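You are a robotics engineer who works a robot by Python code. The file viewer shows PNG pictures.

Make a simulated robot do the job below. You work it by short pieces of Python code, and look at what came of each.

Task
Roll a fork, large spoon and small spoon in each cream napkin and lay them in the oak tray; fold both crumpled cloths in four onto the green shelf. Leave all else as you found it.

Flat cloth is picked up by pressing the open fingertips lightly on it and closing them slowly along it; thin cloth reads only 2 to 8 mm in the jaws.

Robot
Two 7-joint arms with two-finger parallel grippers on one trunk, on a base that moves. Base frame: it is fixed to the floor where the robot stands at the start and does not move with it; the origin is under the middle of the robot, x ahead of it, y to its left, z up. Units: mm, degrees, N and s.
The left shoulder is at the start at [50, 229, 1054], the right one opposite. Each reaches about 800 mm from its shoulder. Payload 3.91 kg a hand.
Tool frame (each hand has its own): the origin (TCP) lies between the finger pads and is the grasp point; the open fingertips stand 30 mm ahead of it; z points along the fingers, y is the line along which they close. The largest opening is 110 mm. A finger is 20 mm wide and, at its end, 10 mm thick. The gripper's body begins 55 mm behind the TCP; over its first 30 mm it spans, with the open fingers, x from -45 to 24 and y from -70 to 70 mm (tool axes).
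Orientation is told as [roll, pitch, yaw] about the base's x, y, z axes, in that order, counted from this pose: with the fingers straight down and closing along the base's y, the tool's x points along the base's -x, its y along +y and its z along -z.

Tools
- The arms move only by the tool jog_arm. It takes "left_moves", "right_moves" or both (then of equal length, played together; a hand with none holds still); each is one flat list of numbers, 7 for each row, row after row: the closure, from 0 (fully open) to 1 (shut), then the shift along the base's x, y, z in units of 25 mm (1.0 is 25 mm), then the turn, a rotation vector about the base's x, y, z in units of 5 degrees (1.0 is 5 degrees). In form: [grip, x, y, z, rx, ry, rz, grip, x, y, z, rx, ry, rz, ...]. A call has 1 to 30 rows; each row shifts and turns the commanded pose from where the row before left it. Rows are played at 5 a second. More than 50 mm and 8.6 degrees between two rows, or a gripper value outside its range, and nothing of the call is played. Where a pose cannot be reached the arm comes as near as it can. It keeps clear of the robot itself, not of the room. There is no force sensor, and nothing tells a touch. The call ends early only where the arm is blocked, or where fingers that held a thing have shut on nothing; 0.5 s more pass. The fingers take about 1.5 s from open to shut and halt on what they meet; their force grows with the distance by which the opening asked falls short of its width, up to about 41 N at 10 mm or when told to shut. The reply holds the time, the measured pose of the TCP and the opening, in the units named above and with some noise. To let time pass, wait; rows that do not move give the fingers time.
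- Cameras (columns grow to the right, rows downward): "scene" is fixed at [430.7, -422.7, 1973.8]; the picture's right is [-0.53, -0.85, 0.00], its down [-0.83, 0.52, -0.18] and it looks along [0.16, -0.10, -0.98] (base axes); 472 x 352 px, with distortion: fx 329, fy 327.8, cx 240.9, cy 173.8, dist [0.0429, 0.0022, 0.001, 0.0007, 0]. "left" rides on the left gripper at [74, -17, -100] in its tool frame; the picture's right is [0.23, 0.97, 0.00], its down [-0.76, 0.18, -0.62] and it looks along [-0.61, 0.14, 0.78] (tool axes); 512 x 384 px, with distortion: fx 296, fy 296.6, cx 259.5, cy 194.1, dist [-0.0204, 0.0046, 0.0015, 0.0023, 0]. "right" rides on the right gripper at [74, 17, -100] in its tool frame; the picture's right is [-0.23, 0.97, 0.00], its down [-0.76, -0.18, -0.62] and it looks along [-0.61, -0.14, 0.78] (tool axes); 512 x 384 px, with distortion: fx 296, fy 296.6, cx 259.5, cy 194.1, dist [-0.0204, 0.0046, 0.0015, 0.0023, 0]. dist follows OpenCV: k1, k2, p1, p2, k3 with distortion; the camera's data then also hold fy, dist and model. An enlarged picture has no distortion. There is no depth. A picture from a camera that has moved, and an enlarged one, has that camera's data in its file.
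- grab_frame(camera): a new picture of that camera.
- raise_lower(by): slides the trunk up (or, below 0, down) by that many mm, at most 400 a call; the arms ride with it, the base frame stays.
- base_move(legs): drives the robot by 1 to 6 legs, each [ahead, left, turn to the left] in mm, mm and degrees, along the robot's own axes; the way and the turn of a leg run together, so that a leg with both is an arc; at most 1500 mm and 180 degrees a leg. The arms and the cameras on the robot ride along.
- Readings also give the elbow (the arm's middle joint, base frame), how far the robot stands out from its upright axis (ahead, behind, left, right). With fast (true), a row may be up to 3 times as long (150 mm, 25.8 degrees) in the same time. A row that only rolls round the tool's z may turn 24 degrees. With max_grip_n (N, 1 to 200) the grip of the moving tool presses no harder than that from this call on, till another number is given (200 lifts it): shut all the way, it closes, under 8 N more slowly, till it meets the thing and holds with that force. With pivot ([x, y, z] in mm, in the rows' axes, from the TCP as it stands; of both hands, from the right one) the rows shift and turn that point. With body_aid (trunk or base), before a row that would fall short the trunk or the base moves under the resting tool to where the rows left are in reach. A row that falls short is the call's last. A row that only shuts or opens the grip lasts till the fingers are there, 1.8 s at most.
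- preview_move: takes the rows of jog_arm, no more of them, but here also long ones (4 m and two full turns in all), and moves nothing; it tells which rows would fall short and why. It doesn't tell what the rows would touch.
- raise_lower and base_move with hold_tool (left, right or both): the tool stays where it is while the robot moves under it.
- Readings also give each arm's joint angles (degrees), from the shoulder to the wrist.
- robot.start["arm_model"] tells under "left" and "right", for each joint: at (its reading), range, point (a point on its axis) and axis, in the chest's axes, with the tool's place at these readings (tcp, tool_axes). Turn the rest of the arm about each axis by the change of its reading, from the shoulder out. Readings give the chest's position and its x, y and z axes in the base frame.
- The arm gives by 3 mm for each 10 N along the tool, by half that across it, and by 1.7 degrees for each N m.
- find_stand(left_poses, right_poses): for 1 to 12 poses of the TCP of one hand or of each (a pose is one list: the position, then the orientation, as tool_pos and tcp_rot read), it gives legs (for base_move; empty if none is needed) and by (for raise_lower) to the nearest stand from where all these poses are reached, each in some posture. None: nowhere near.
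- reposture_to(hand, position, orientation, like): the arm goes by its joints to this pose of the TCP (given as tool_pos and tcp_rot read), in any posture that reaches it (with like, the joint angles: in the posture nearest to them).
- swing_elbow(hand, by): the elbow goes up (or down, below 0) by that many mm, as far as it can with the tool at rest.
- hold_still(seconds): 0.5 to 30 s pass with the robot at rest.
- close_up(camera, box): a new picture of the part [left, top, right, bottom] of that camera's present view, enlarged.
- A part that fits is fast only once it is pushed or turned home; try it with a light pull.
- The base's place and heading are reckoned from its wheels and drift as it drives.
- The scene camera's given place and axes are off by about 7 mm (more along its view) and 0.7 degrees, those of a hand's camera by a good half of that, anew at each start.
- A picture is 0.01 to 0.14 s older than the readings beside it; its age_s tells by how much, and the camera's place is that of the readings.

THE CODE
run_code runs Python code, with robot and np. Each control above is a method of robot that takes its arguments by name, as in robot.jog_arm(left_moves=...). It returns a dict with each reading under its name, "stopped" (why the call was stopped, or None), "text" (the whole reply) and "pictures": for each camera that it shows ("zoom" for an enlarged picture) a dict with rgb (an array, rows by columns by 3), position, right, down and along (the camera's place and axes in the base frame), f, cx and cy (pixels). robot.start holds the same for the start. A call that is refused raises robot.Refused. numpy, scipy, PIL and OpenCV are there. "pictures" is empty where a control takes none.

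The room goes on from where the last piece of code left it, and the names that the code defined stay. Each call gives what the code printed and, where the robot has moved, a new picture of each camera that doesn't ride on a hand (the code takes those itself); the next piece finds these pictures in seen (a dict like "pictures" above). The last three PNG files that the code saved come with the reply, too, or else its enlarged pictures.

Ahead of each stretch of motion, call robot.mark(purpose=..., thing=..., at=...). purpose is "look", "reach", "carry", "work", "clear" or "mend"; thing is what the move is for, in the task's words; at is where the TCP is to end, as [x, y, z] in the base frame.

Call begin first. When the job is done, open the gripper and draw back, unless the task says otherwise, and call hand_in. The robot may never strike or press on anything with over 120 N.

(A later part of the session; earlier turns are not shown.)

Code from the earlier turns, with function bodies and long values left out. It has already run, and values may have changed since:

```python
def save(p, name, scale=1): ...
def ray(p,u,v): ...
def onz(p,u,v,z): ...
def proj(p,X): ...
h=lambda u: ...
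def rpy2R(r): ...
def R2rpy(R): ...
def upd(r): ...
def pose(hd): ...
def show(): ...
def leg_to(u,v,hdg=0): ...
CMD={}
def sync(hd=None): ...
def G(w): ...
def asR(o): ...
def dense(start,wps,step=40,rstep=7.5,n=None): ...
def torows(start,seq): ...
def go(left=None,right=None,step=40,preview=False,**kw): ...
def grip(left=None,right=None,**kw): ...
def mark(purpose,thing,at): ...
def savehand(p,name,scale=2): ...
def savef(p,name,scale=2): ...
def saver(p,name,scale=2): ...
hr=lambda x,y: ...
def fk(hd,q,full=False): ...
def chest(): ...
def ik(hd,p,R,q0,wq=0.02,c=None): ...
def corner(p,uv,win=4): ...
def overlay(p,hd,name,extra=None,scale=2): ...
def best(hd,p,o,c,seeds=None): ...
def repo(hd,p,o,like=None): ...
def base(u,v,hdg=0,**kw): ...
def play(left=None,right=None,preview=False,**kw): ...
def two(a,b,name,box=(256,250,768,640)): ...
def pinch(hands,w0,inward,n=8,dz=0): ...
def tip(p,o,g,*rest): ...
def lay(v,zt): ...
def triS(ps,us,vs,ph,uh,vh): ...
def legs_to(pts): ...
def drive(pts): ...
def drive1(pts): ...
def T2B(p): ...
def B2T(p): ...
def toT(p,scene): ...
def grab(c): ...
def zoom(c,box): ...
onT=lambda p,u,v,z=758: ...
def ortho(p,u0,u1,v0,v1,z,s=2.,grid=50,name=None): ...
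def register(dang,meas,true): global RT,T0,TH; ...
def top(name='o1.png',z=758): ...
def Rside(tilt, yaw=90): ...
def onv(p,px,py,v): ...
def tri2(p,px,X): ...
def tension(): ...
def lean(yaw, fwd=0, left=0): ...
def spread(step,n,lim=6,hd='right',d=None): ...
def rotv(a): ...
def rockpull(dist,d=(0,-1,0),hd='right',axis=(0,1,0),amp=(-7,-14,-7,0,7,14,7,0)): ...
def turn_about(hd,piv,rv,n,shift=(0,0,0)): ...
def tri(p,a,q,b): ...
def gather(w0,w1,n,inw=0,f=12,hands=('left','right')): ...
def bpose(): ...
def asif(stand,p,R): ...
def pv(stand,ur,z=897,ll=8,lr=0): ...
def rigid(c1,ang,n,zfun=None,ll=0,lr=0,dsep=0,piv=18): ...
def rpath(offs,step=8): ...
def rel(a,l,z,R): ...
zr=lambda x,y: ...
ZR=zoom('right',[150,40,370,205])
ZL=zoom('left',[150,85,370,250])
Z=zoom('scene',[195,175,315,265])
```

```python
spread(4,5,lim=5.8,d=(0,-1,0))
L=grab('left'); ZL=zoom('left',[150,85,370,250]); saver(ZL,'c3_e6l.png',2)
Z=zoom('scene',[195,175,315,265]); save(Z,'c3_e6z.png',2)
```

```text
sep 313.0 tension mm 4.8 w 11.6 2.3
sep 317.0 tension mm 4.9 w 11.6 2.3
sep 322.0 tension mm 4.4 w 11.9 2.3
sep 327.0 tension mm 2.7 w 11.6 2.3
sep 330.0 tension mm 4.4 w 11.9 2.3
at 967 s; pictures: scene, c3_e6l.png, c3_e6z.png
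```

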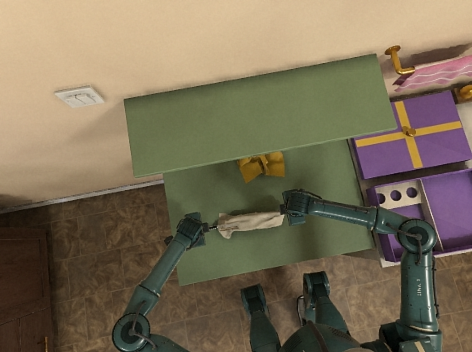

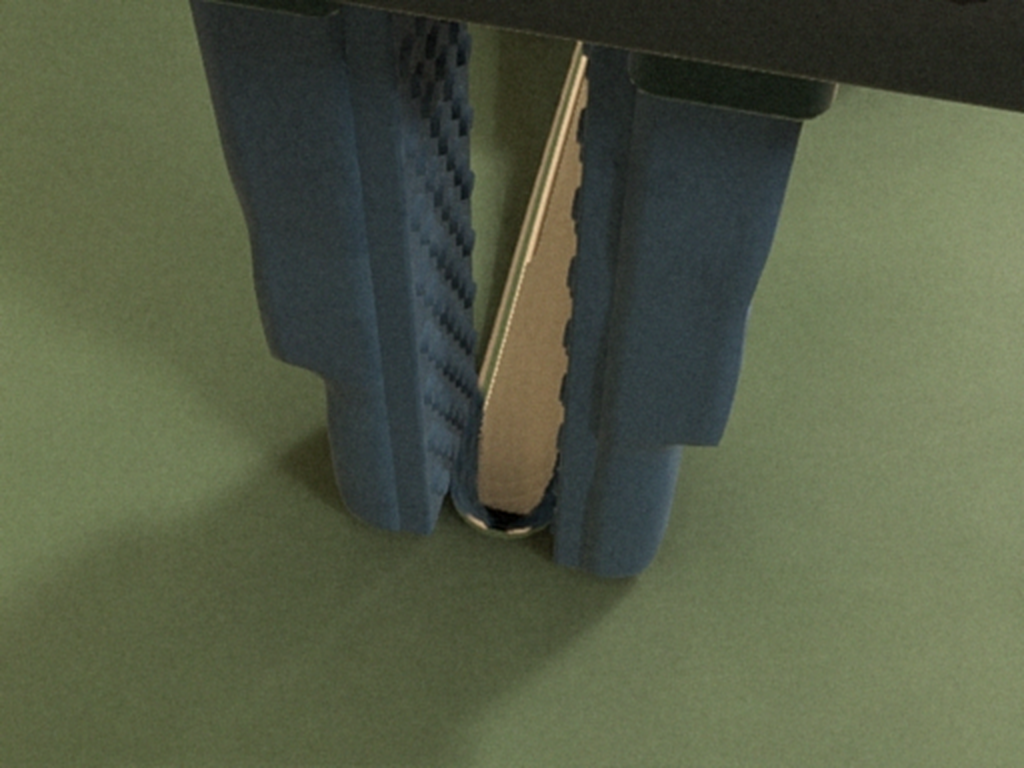

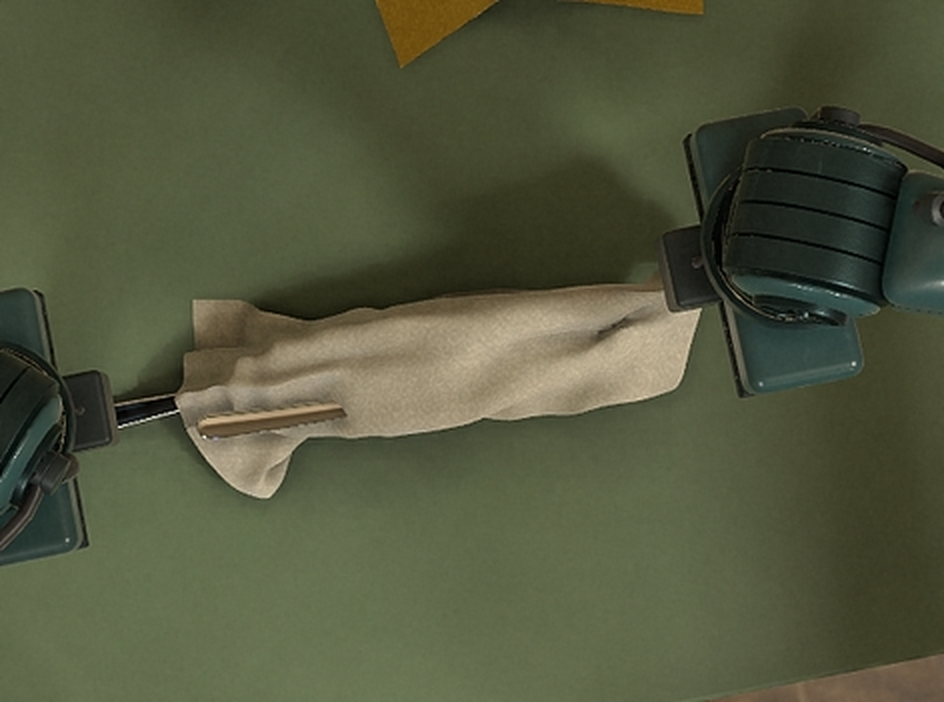

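```python
spread(7,10,lim=6.5,d=(0,-1,0))
Z=zoom('scene',[195,170,325,267.5]); save(Z,'c3_e7z.png',2)
```

```text
sep 339.0 tension mm 1.7 w 11.9 2.3
sep 346.0 tension mm 1.6 w 11.9 2.3
sep 352.0 tension mm 3.2 w 11.9 2.3
sep 358.0 tension mm 3.5 w 11.9 2.3
sep 367.0 tension mm 1.2 w 11.9 2.3
sep 376.0 tension mm -0.1 w 11.9 2.3
sep 384.0 tension mm -1.0 w 11.6 2.3
sep 390.0 tension mm -0.3 w 11.6 2.3
sep 398.0 tension mm -1.1 w 11.6 2.3
sep 404.0 tension mm -0.5 w 11.6 2.3
at 978 s; pictures: scene, c3_e7z.png
```

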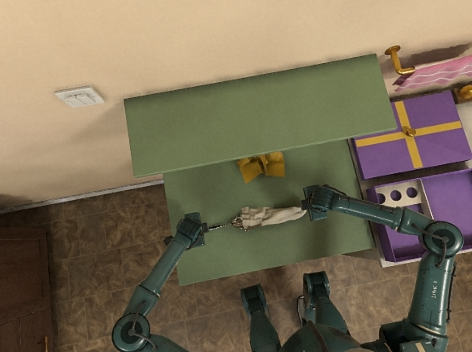

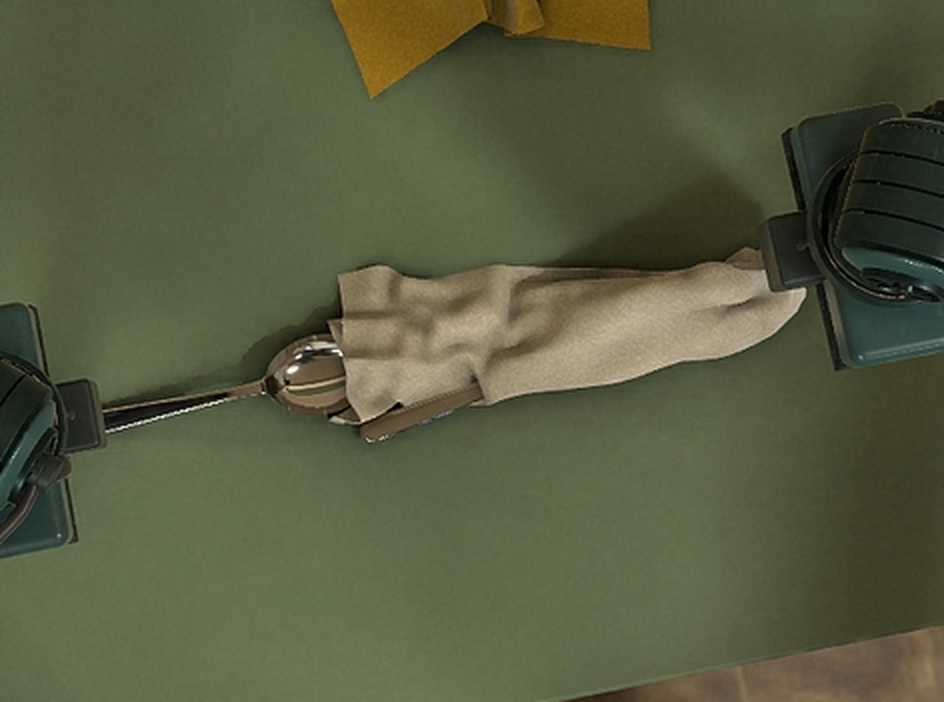

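```python
mark('mend','large spoon',(685,-45,791))
pr=CMD['right'][0]
go(left=[((608,-70,793),(0,0,271),1.0,6),((612,-40,797),(0,0,271),1.0,10),((650,-38,799),lean(271,0,3),1.0,14),((685,-42,796),lean(271,0,6),1.0,14)],
   right=[(pr+[0,-5,-2],(0,0,90),1.0,6),(pr+[0,-15,-6],(0,0,90),1.0,10),(pr+[-15,-15,-12],(0,0,90),1.0,14),(pr+[-30,-15,-18],(0,0,90),1.0,14)])
L=grab('left'); saver(L,'c3_e8l.png',2)
Z=zoom('scene',[185,160,325,265]); save(Z,'c3_e8z.png',2)
```

```text
NOTE ["left joints allow a turn about the tool's z of: [290.0, -60.0]", "right joints allow a turn about the tool's z of: [210.0, -140.0]"]
left at [684.2 -42.2 796. ] [  0.3   5.9 -89. ] w 11.6 err [-0.8 -0.2 -0. ] 0.2
right at [ 593.5 -498.4  815.2] [-0.1  0.2 90. ] w 2.3 err [ 1.5 -0.6  1.4] 0.2
at 981 s; pictures: scene, c3_e8l.png, c3_e8z.png
```

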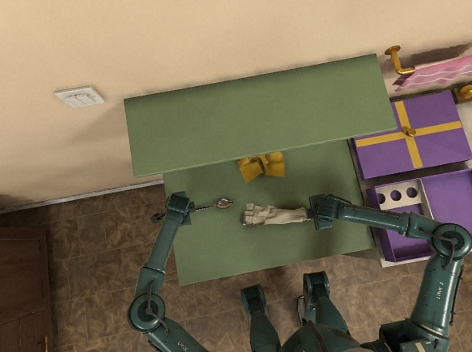

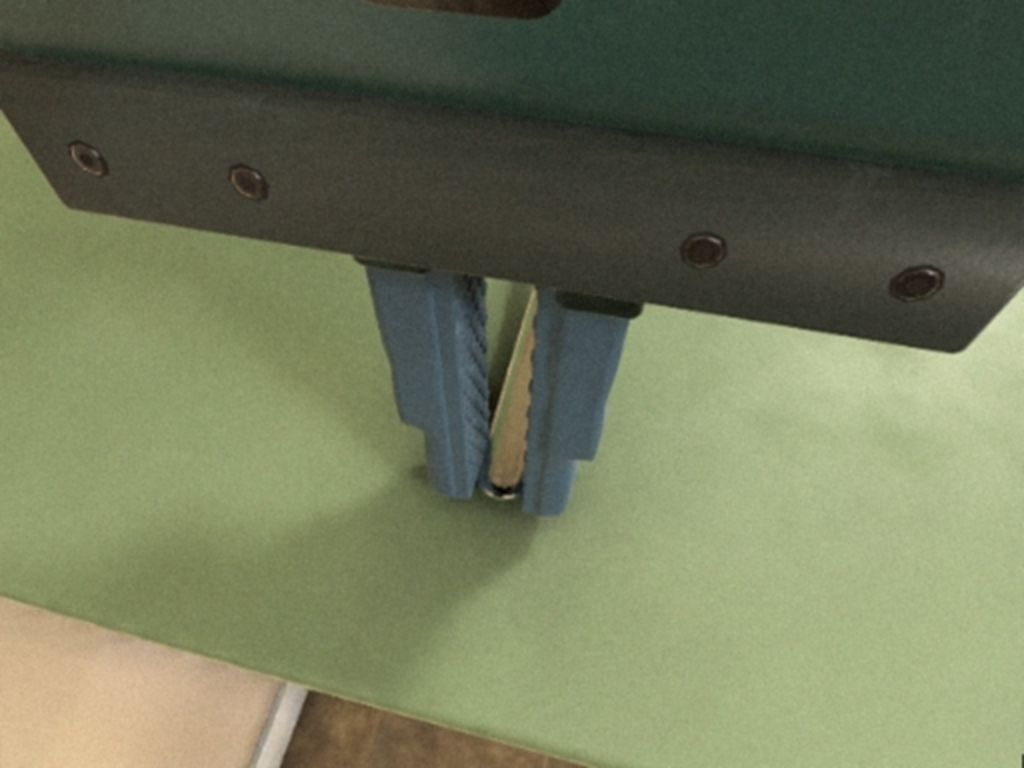

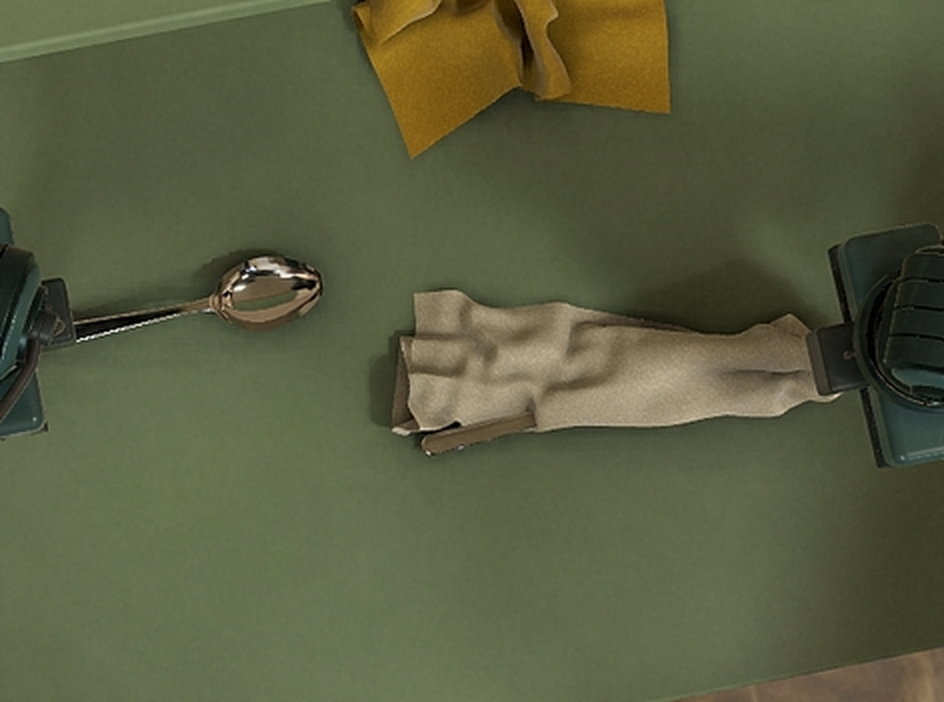

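```python
go(left=[((685,-42,790),lean(271,0,7),1.0,3)])
grip(left=G(24))
mark('mend','fork',(585,-265,792))
go(left=[((685,-44,815),lean(271,0,4),G(26),12),((630,-150,850),(0,0,272),G(26),30),((586,-252,830),(0,0,275),G(26),25)])
L=grab('left'); ZL=zoom('left',[170,70,350,205]); saver(ZL,'c3_e9l.png',2)
ortho(L,540,660,-340,-220,763,6,grid=10,name='c3_e9o.png');
```

```text
NOTE ["left joints allow a turn about the tool's z of: [290.0, -60.0]"]
left at [685.1 -42.6 790.7] [ -0.1   7.  -89.1] w 11.6 err [ 0.1 -0.6  0.7] 0.2
NOTE ["left joints allow a turn about the tool's z of: [290.0, -60.0]"]
left at [685.  -42.  789.4] [ -0.1   7.  -89.1] w 23.8 err [-0.   0.  -0.6] 0.2
NOTE ["left joints allow a turn about the tool's z of: [330.0, -20.0]"]
left at [ 584.9 -252.3  829.8] [ -0.    0.1 -85.1] w 26.7 err [-1.1 -0.3 -0.2] 0.1
at 985 s; pictures: scene, c3_e9l.png, c3_e9o.png
```

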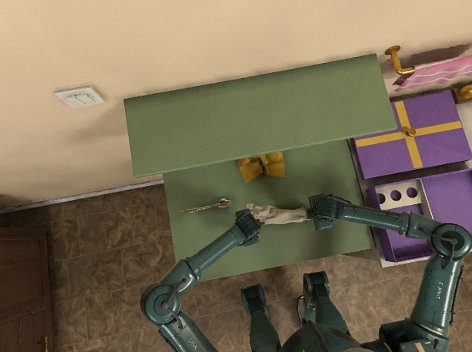

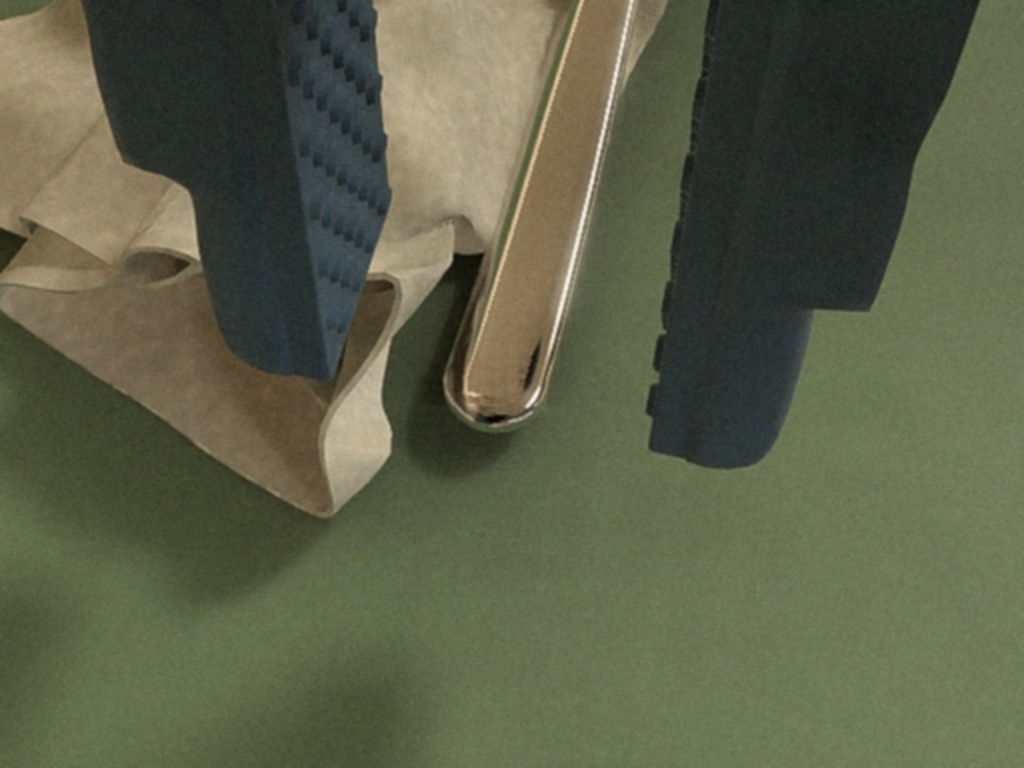

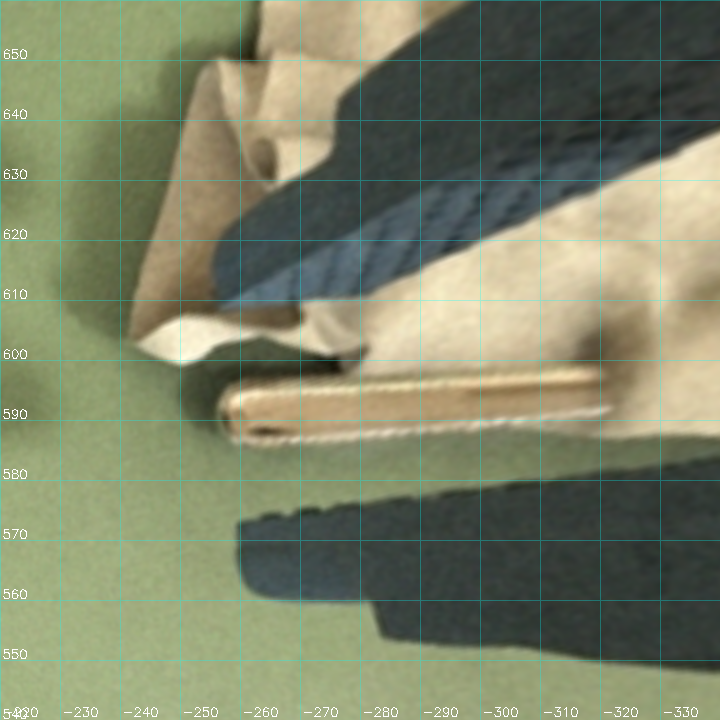

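```python
go(left=[((588,-268,808),(0,0,274),G(20),12),((588,-268,789),(0,0,274),G(20),6)])
L=grab('left'); ZL=zoom('left',[170,70,350,205]); saver(ZL,'c3_f1a.png',2)
play(left=[(np.array([590,-268,789.]),asR((0,0,274)),G(12)),(np.array([591.5,-268,789.]),asR((0,0,274)),1.0)],max_grip_n=25)
grip(left=1.0)
L=grab('left'); ZL=zoom('left',[170,70,350,205]); saver(ZL,'c3_f1b.png',2)
```

```text
NOTE ["left joints allow a turn about the tool's z of: [330.0, -10.0]"]
left at [ 587.8 -268.5  790.9] [  0.1   0.1 -85.6] w 19.8 err [-0.2 -0.5  1.9] 0.4
NOTE ["left joints allow a turn about the tool's z of: [330.0, -10.0]"]
left at [ 591.2 -268.   790.6] [  0.2  -0.2 -86. ] w 10.9 err [-0.3 -0.   1.6] 0.3
NOTE ["left joints allow a turn about the tool's z of: [330.0, -10.0]"]
left at [ 591.1 -268.4  790.6] [  0.4   0.  -85.9] w 10.9 err [-0.4 -0.4  1.6] 0.4
at 989 s; pictures: scene, c3_f1a.png, c3_f1b.png
```

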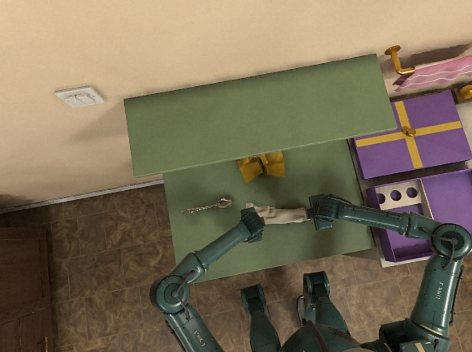

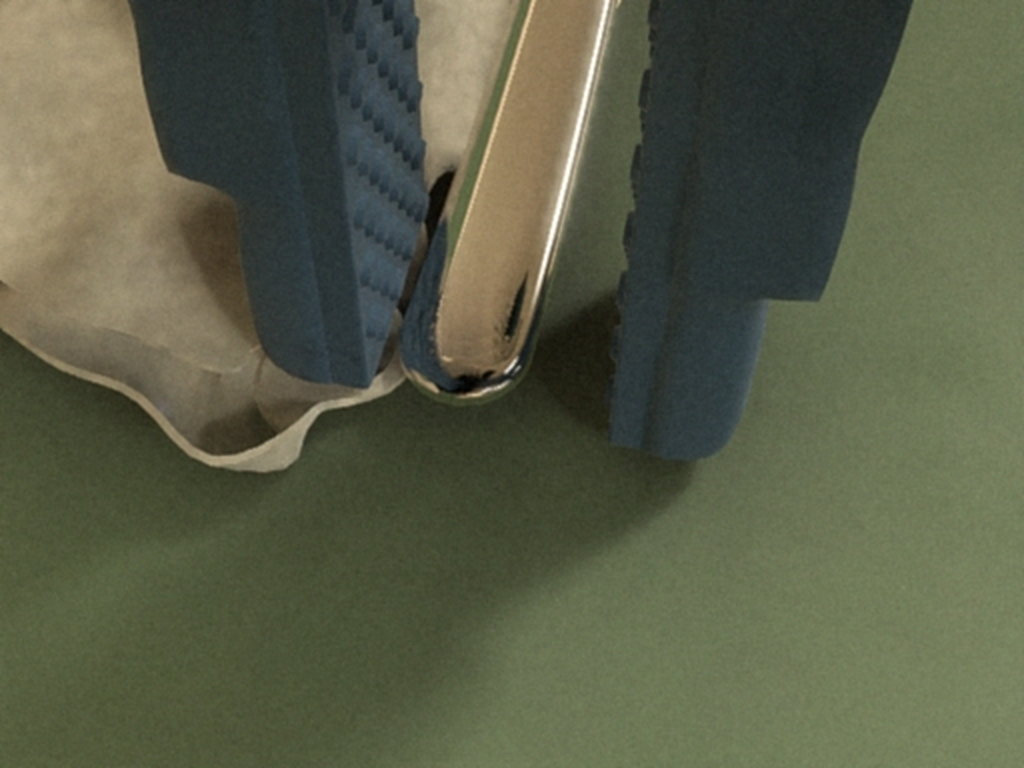

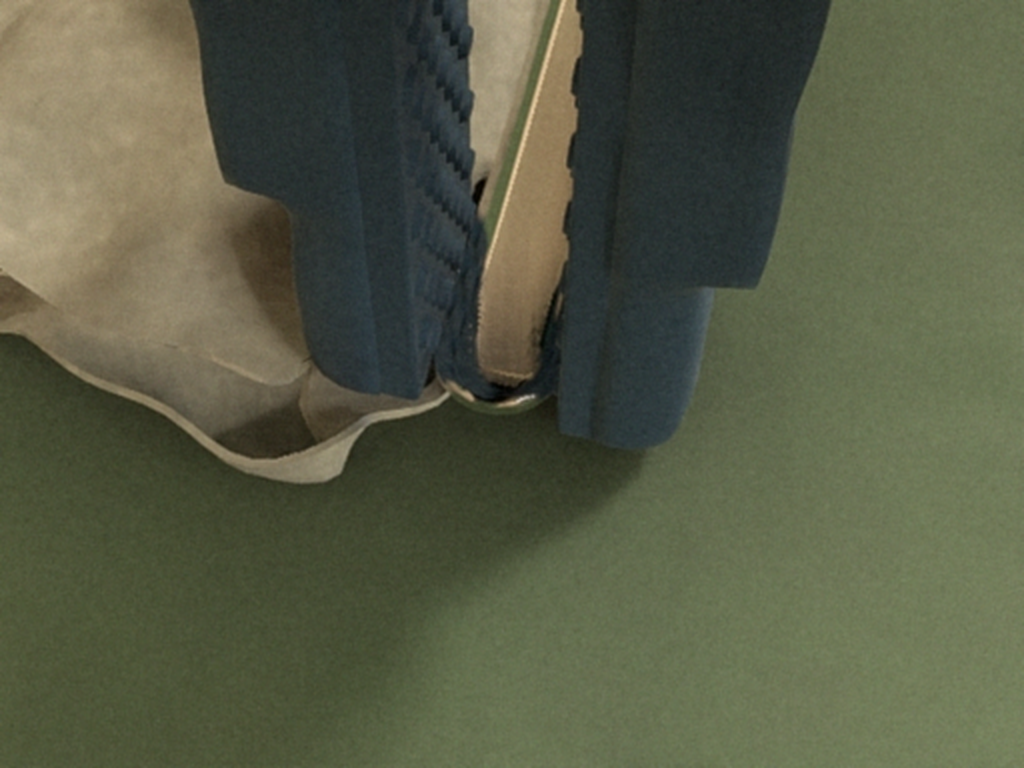

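```python
go(left=[((591.5,-266,798),(0,0,274),1.0,5)])
spread(12,9,lim=6.0,hd='left',d=(-0.05,1,0))
Z=zoom('scene',[195,170,325,267.5]); save(Z,'c3_f2z.png',2)
```

```text
NOTE ["left joints allow a turn about the tool's z of: [330.0, -20.0]"]
left at [ 590.3 -266.2  797.3] [  0.1   0.  -86. ] w 10.9 err [-1.2 -0.2 -0.7] 0.1
sep 245.0 tension mm -0.5 w 10.9 2.3
sep 255.0 tension mm 0.8 w 10.9 2.3
sep 266.0 tension mm 2.6 w 10.9 2.3
sep 277.0 tension mm 3.1 w 10.9 2.3
sep 288.0 tension mm 4.4 w 10.9 2.3
sep 299.0 tension mm 4.7 w 10.9 2.3
sep 308.0 tension mm 8.0 w 10.9 2.3
at 997 s; pictures: scene, c3_f2z.png
```

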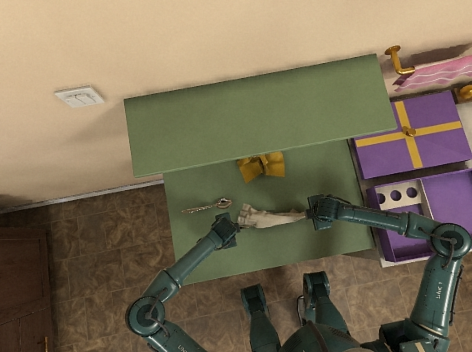

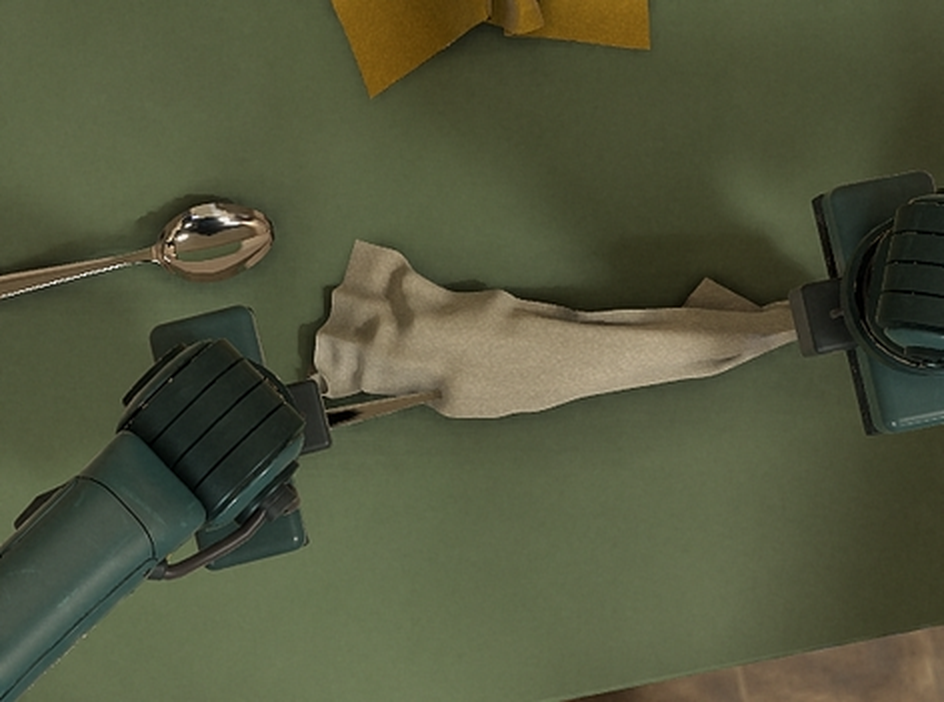

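```python
print(tension())
Z=zoom('scene',[235,195,295,240]); save(Z,'c3_f3z.png',2)
```

```text
8.048859418979129
at 999 s; pictures: c3_f3z.png
```

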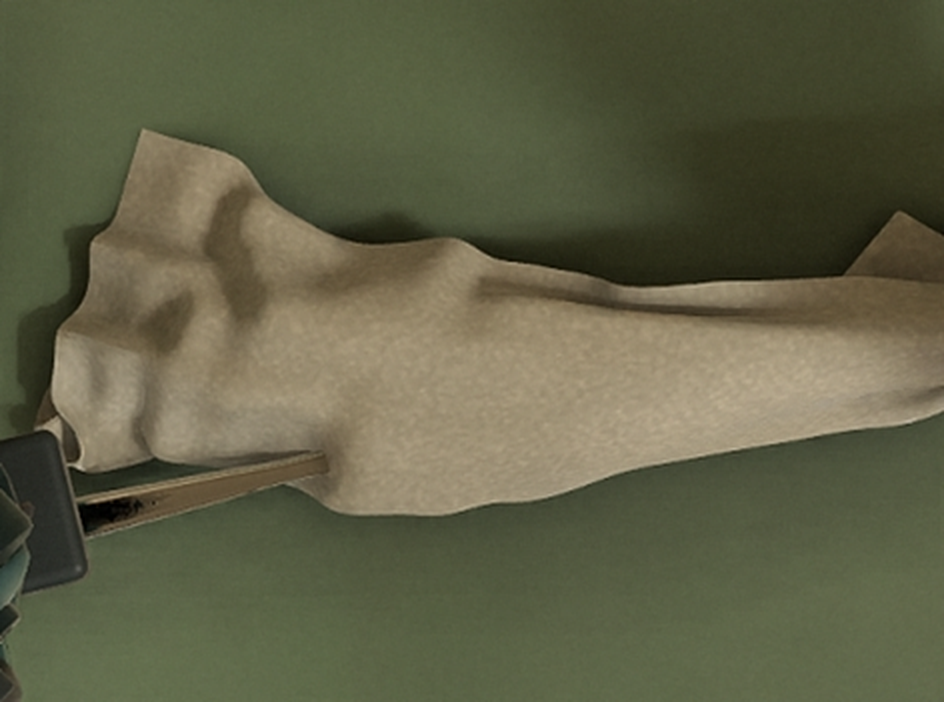

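```python
rockpull(1.0,d=(-0.05,1,0),hd='left',axis=(0.07,-1,0),amp=(-7,-14,-20,-14,-7,0,7,14,20,14,7,0))
Z=zoom('scene',[235,195,295,240]); save(Z,'c3_f4z.png',2)
```

```text
sep 312.0 tension 4.6 w 10.9 2.3
at 1004 s; pictures: scene, c3_f4z.png
```

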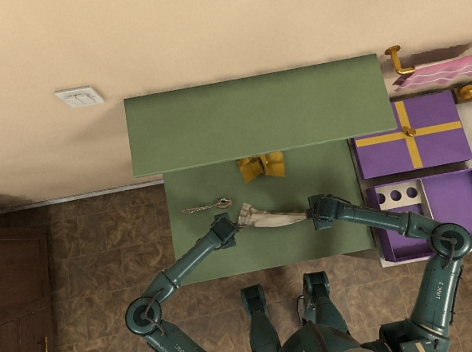

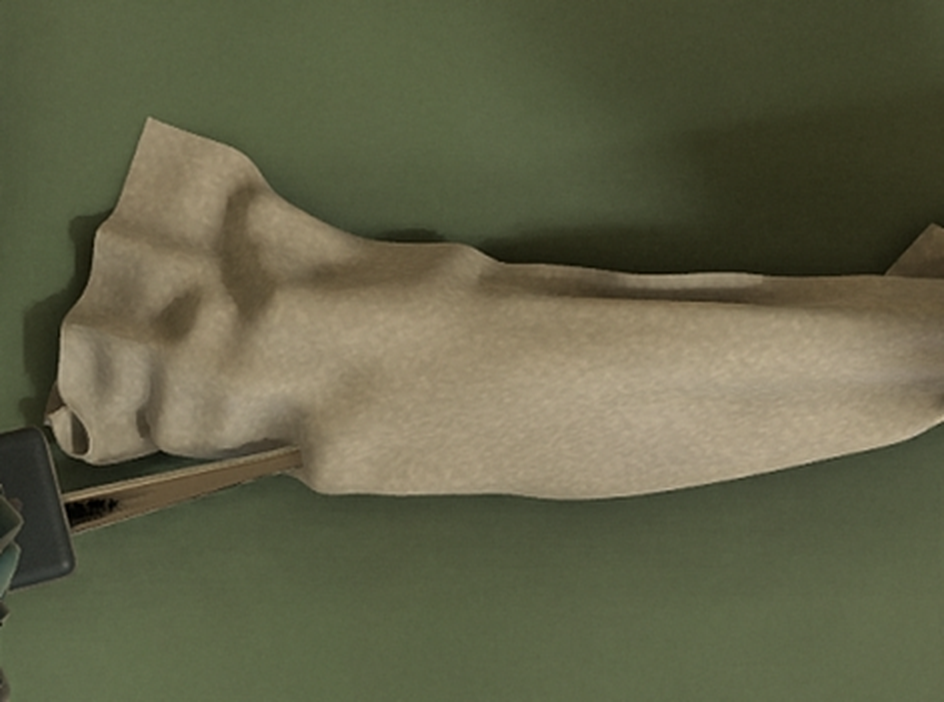

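```python
spread(5,6,lim=8.0,hd='left',d=(-0.05,1,0))
Z=zoom('scene',[225,190,305,250]); save(Z,'c3_f5z.png',2)
```

```text
sep 316.0 tension mm 5.6 w 10.9 2.3
sep 322.0 tension mm 5.5 w 10.9 2.3
sep 324.0 tension mm 7.7 w 10.9 2.3
sep 334.0 tension mm 3.4 w 10.6 2.3
sep 337.0 tension mm 4.8 w 10.6 2.3
sep 341.0 tension mm 6.1 w 10.6 2.3
at 1012 s; pictures: scene, c3_f5z.png
```

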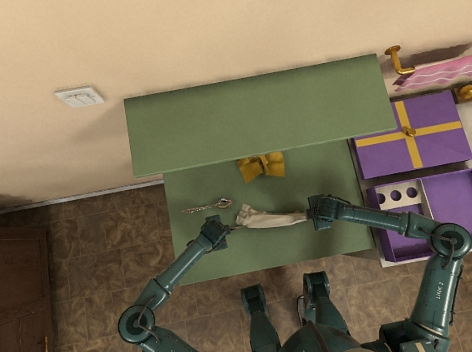

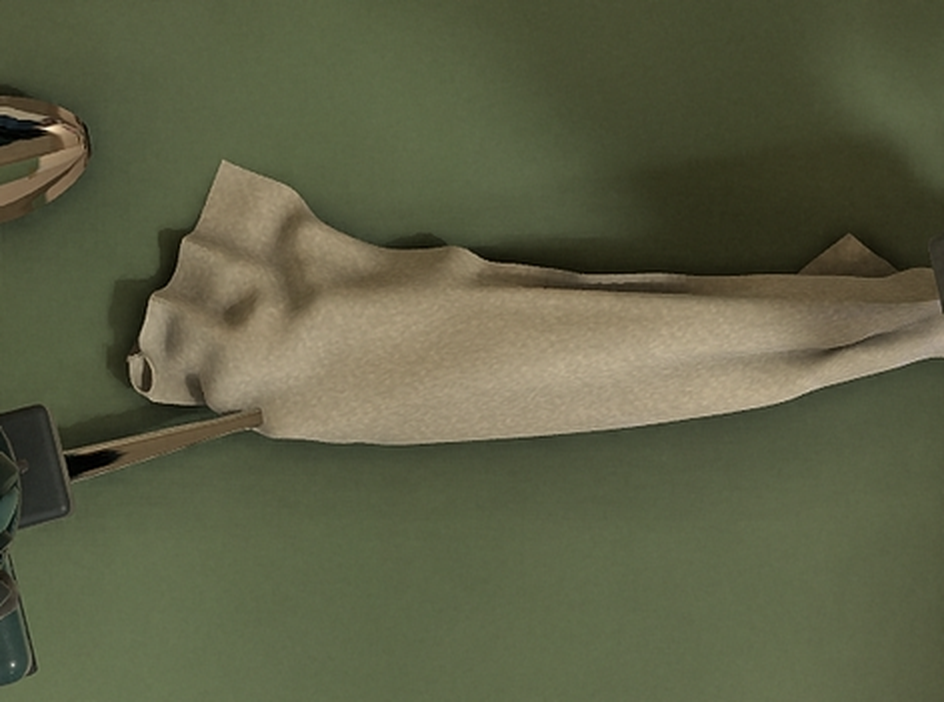

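```python
spread(6,8,lim=8.5,hd='left',d=(-0.05,1,0))
Z=zoom('scene',[215,190,305,257.5]); save(Z,'c3_f6z.png',2)
```

```text
sep 346.0 tension mm 7.0 w 10.6 2.3
sep 352.0 tension mm 7.1 w 10.6 2.3
sep 355.0 tension mm 9.9 w 10.9 2.3
at 1016 s; pictures: scene, c3_f6z.png
```

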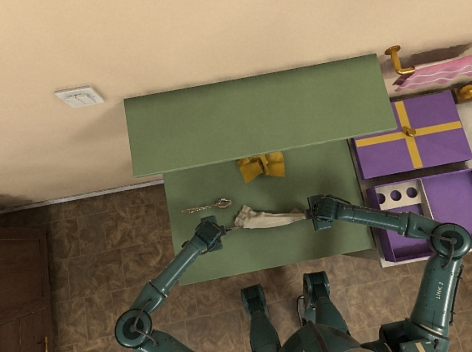

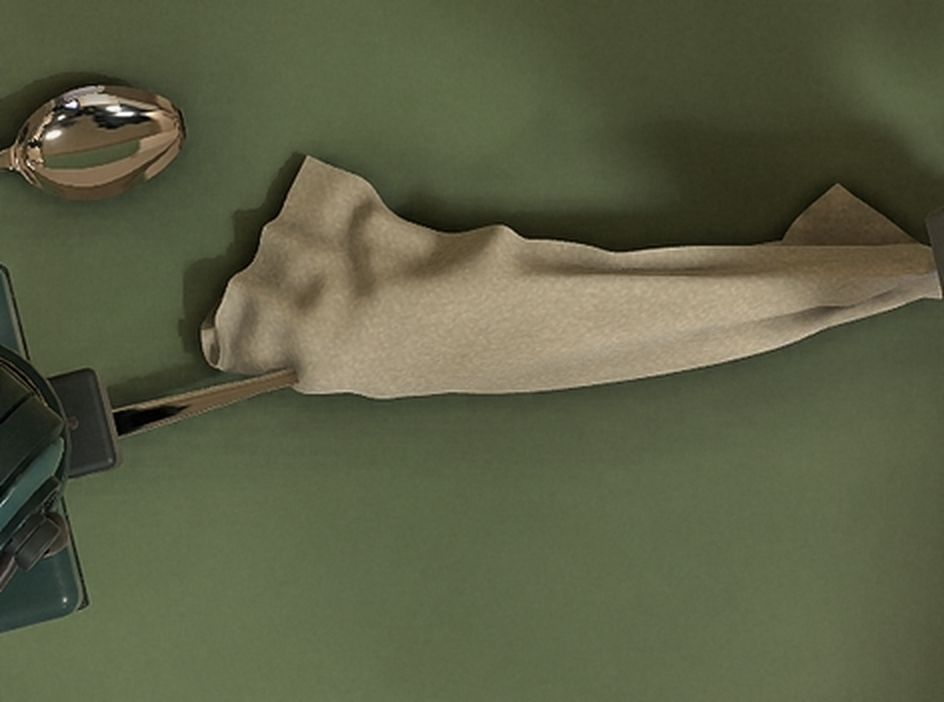

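```python
t=rockpull(0.0,d=(-0.05,1,0),hd='left',axis=(0.07,-1,0),amp=(-7,-14,-20,-14,-7,0,7,14,20,14,7,0))
if t<8: spread(6,6,lim=8.5,hd='left',d=(-0.05,1,0))
Z=zoom('scene',[215,190,305,257.5]); save(Z,'c3_f7z.png',2)
```

```text
sep 360.0 tension 5.4 w 10.9 2.3
sep 363.0 tension mm 7.5 w 10.9 2.3
sep 367.0 tension mm 9.6 w 10.9 2.3
at 1021 s; pictures: scene, c3_f7z.png
```

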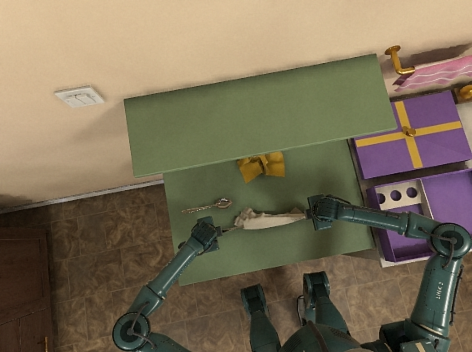

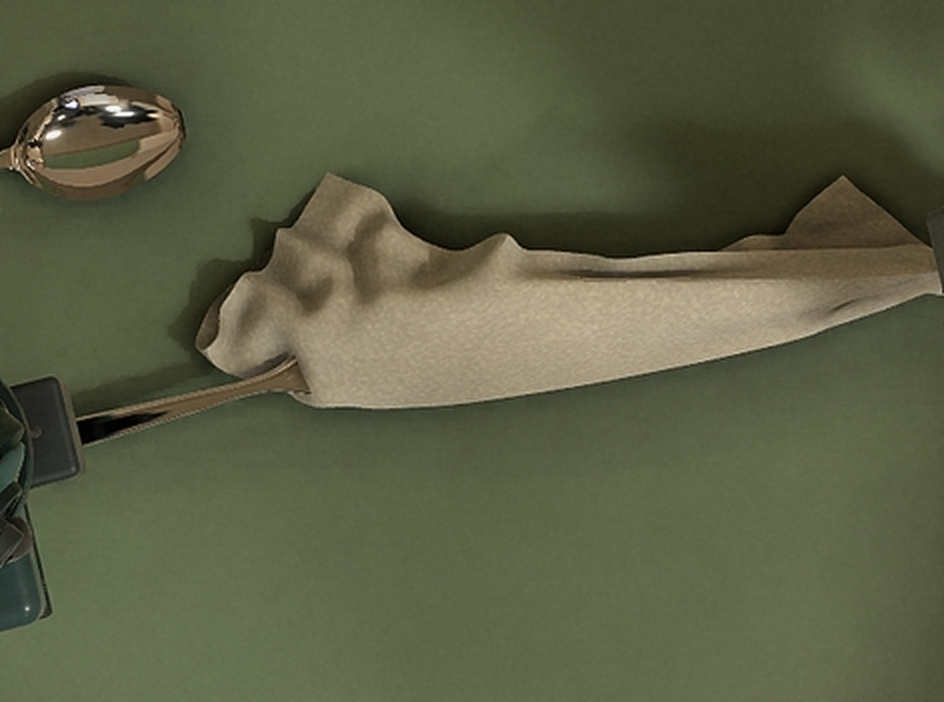

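```python
for k in range(2):
    t=rockpull(0.0,d=(-0.05,1,0),hd='left',axis=(0.07,-1,0),amp=(-7,-14,-20,-14,-7,0,7,14,20,14,7,0))
    if t<8: spread(5,6,lim=8.0,hd='left',d=(-0.05,1,0))
    if tension()<4: break
Z=zoom('scene',[205,185,305,260]); save(Z,'c3_f8z.png',2)
```

```text
sep 375.0 tension 1.5 w 10.6 2.3
sep 379.0 tension mm 2.6 w 10.6 2.3
sep 383.0 tension mm 4.4 w 10.6 2.3
sep 387.0 tension mm 4.7 w 10.6 2.3
sep 389.0 tension mm 7.7 w 10.6 2.3
sep 392.0 tension mm 9.9 w 10.9 2.3
sep 400.0 tension 2.4 w 10.9 2.3
sep 402.0 tension mm 4.9 w 10.9 2.3
sep 405.0 tension mm 7.1 w 10.9 2.3
sep 407.0 tension mm 10.4 w 10.9 2.3
at 1036 s; pictures: scene, c3_f8z.png
```

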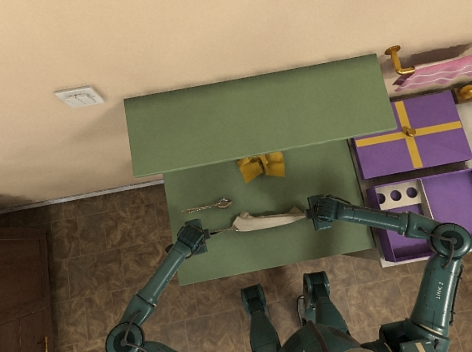

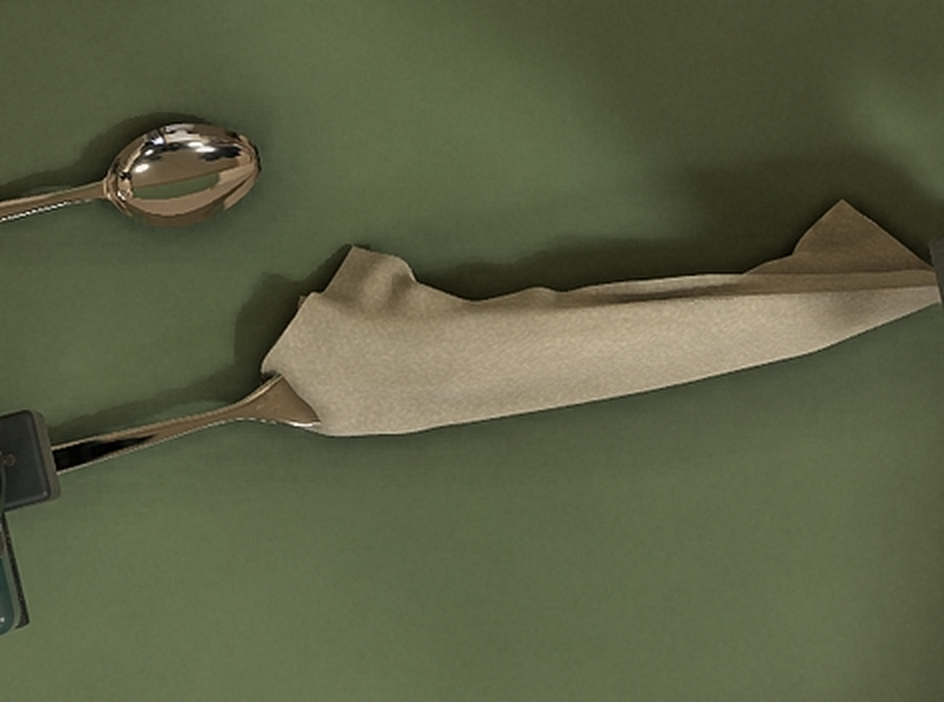

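```python
for k in range(2):
    t=rockpull(0.0,d=(-0.05,1,0),hd='left',axis=(0.07,-1,0),amp=(-7,-14,-20,-14,-7,0,7,14,20,14,7,0))
    if t<8: spread(6,7,lim=7.0,hd='left',d=(-0.05,1,0))
    if tension()<4: break
Z=zoom('scene',[195,185,305,267.5]); save(Z,'c3_f9z.png',2)
```

```text
sep 417.0 tension 0.4 w 10.9 2.3
sep 420.0 tension mm 3.3 w 10.9 2.3
sep 423.0 tension mm 5.6 w 10.9 2.3
sep 432.0 tension mm 2.8 w 10.9 2.3
sep 437.0 tension mm 3.6 w 10.9 2.3
sep 441.0 tension mm 6.0 w 10.9 2.3
sep 450.0 tension mm 3.0 w 10.9 2.3
sep 458.0 tension mm 0.7 w 10.9 2.3
at 1046 s; pictures: scene, c3_f9z.png
```

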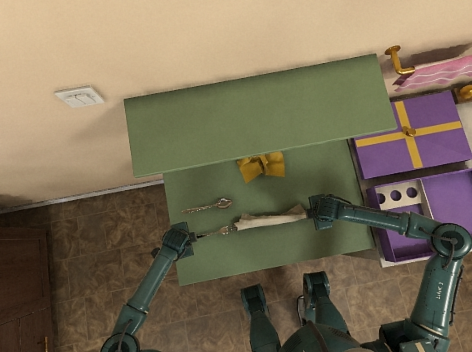

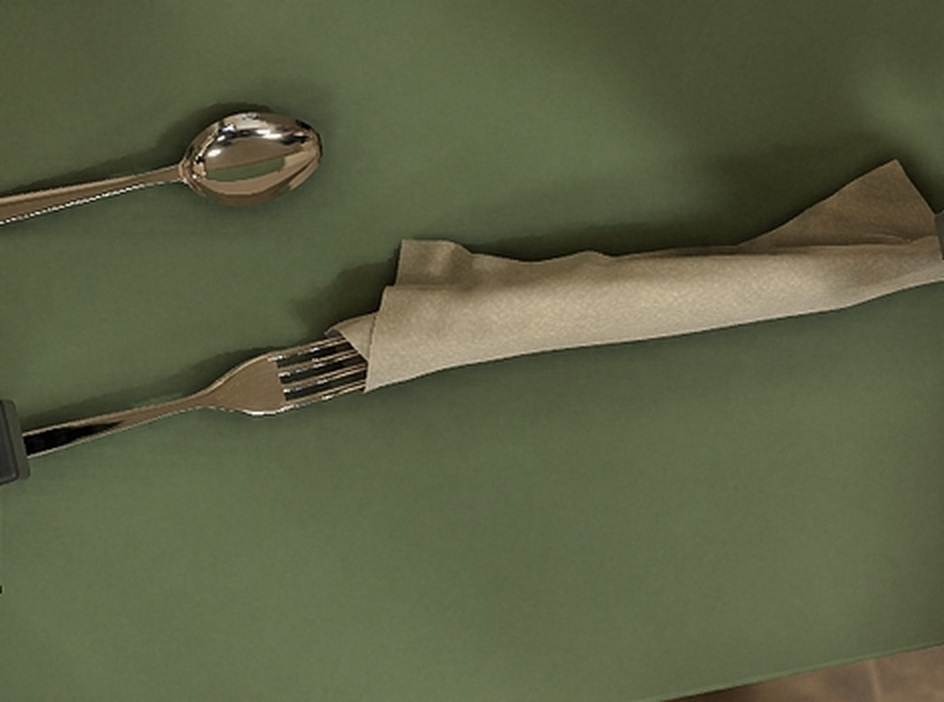

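```python
spread(10,3,lim=7.0,hd='right',d=(0.05,-1,0))
print(CMD['left'][0],CMD['right'][0])
Z=zoom('scene',[180,185,320,290]); save(Z,'c3_g1z.png',2)
```

```text
sep 470.0 tension mm -0.7 w 10.9 2.3
sep 479.0 tension mm -0.6 w 10.9 2.3
sep 489.0 tension mm -0.5 w 10.9 2.3
[580.2 -39.3 798. ] [ 593.5 -527.7  813.8]
at 1050 s; pictures: scene, c3_g1z.png
```

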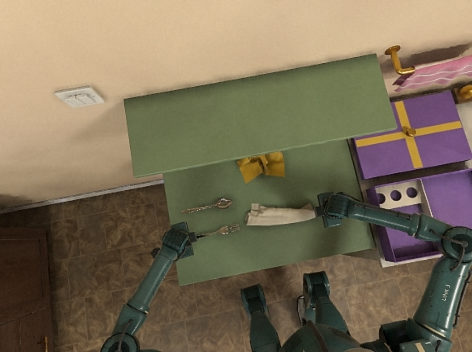

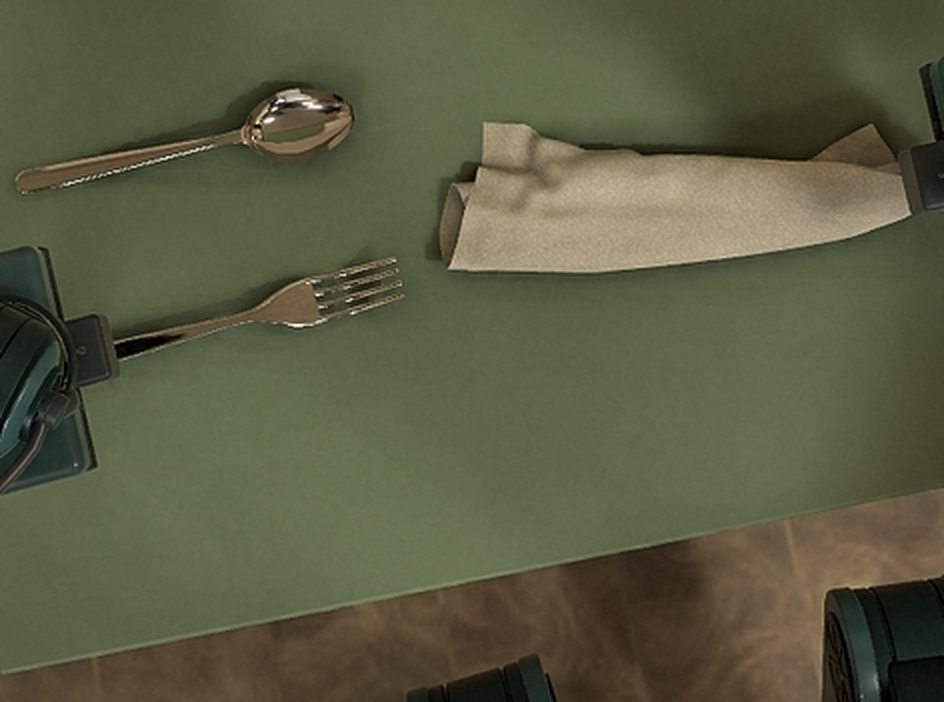

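```python
go(left=[((605,-39,798),lean(272,0,2),1.0,12),((630,-40,795),lean(270,0,4),1.0,10),((630,-40,790.3),lean(270,0,4),1.0,3)])
grip(left=G(24))
mark('mend','small spoon',(605,-270,850))
go(left=[((630,-42,815),lean(270,0,2),G(26),12),((615,-150,860),(0,0,270),G(50),30),((605,-255,855),(0,0,270),G(60),25)],
   right=[((593,-526,825),(0,0,90),1.0,12),((593,-505,890),(0,0,90),1.0,14),((593,-470,935),(0,0,90),1.0,14)])
L=grab('left'); saver(L,'c3_g2l.png',2); R=grab('right'); saver(R,'c3_g2r.png',2)
```

```text
NOTE ["left joints allow a turn about the tool's z of: [290.0, -50.0]"]
left at [632.9 -41.  790.2] [  0.1   4.  -89.9] w 10.9 err [ 2.9 -1.  -0.1] 0.1
NOTE ["left joints allow a turn about the tool's z of: [290.0, -50.0]"]
left at [632.9 -40.9 790.1] [  0.1   4.  -89.9] w 23.8 err [ 2.9 -0.9 -0.2] 0.1
NOTE ["left joints allow a turn about the tool's z of: [320.0, -20.0]", "right joints allow a turn about the tool's z of: [220.0, -150.0]"]
left at [ 608.1 -256.1  855.1] [ -0.1  -0.1 -89.8] w 59.7 err [ 3.1 -1.1  0.1] 0.2
right at [ 594.9 -471.1  936. ] [ 0.   0.2 90. ] w 2.3 err [ 1.9 -1.1  1. ] 0.2
at 1055 s; pictures: scene, c3_g2l.png, c3_g2r.png
```

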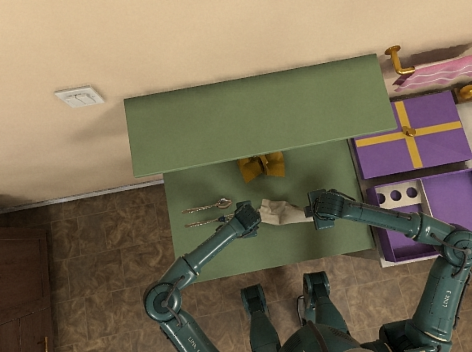

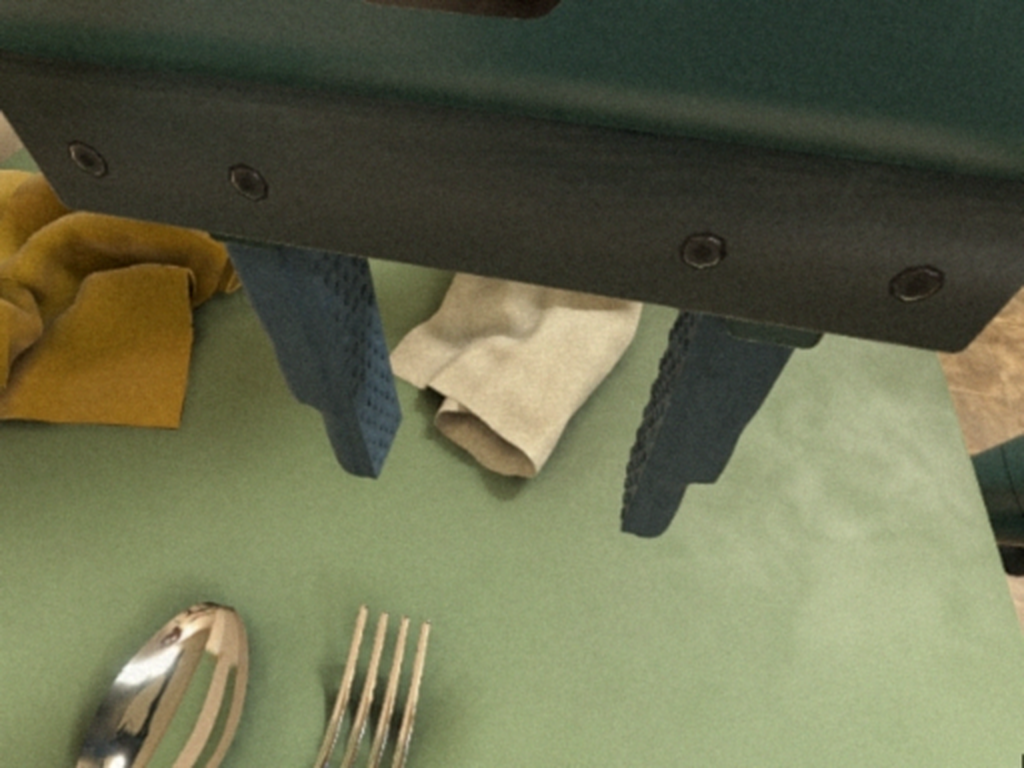

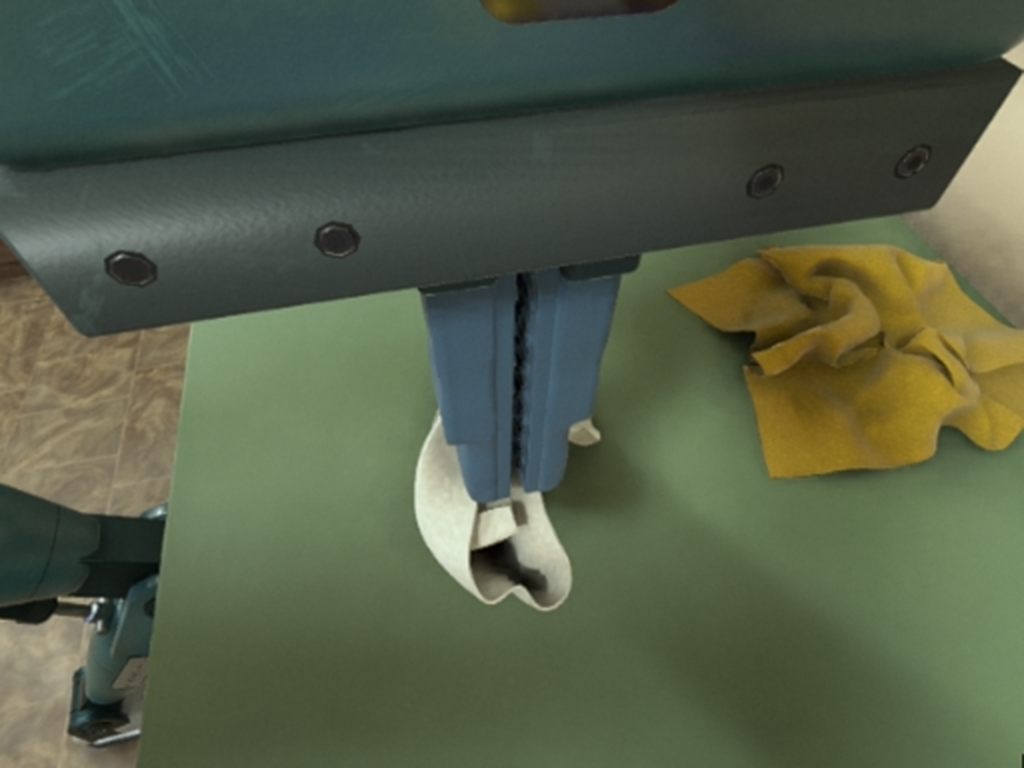

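```python
sync()
go(right=[((595,-445,975),(0,0,90),1.0,12),((595,-440,1015),(0,0,90),1.0,10)],left=[((607,-250,855),(0,0,270),G(70)),((605,-245,855),(0,0,270),G(80))])
L=grab('left'); saver(L,'c3_g3l.png',2); R=grab('right'); ZR=zoom('right',[170,30,350,165]); saver(ZR,'c3_g3r.png',2)
```

```text
NOTE ["left joints allow a turn about the tool's z of: [320.0, -20.0]", "right joints allow a turn about the tool's z of: [220.0, -150.0]"]
left at [ 604.7 -244.9  854.5] [ -0.1   0.2 -90.2] w 80.9 err [-0.3  0.1 -0.5] 0.3
right at [ 594.6 -440.4 1015.2] [-0.1 -0.3 90. ] w 2.3 err [-0.4 -0.4  0.2] 0.3
at 1058 s; pictures: scene, c3_g3l.png, c3_g3r.png
```

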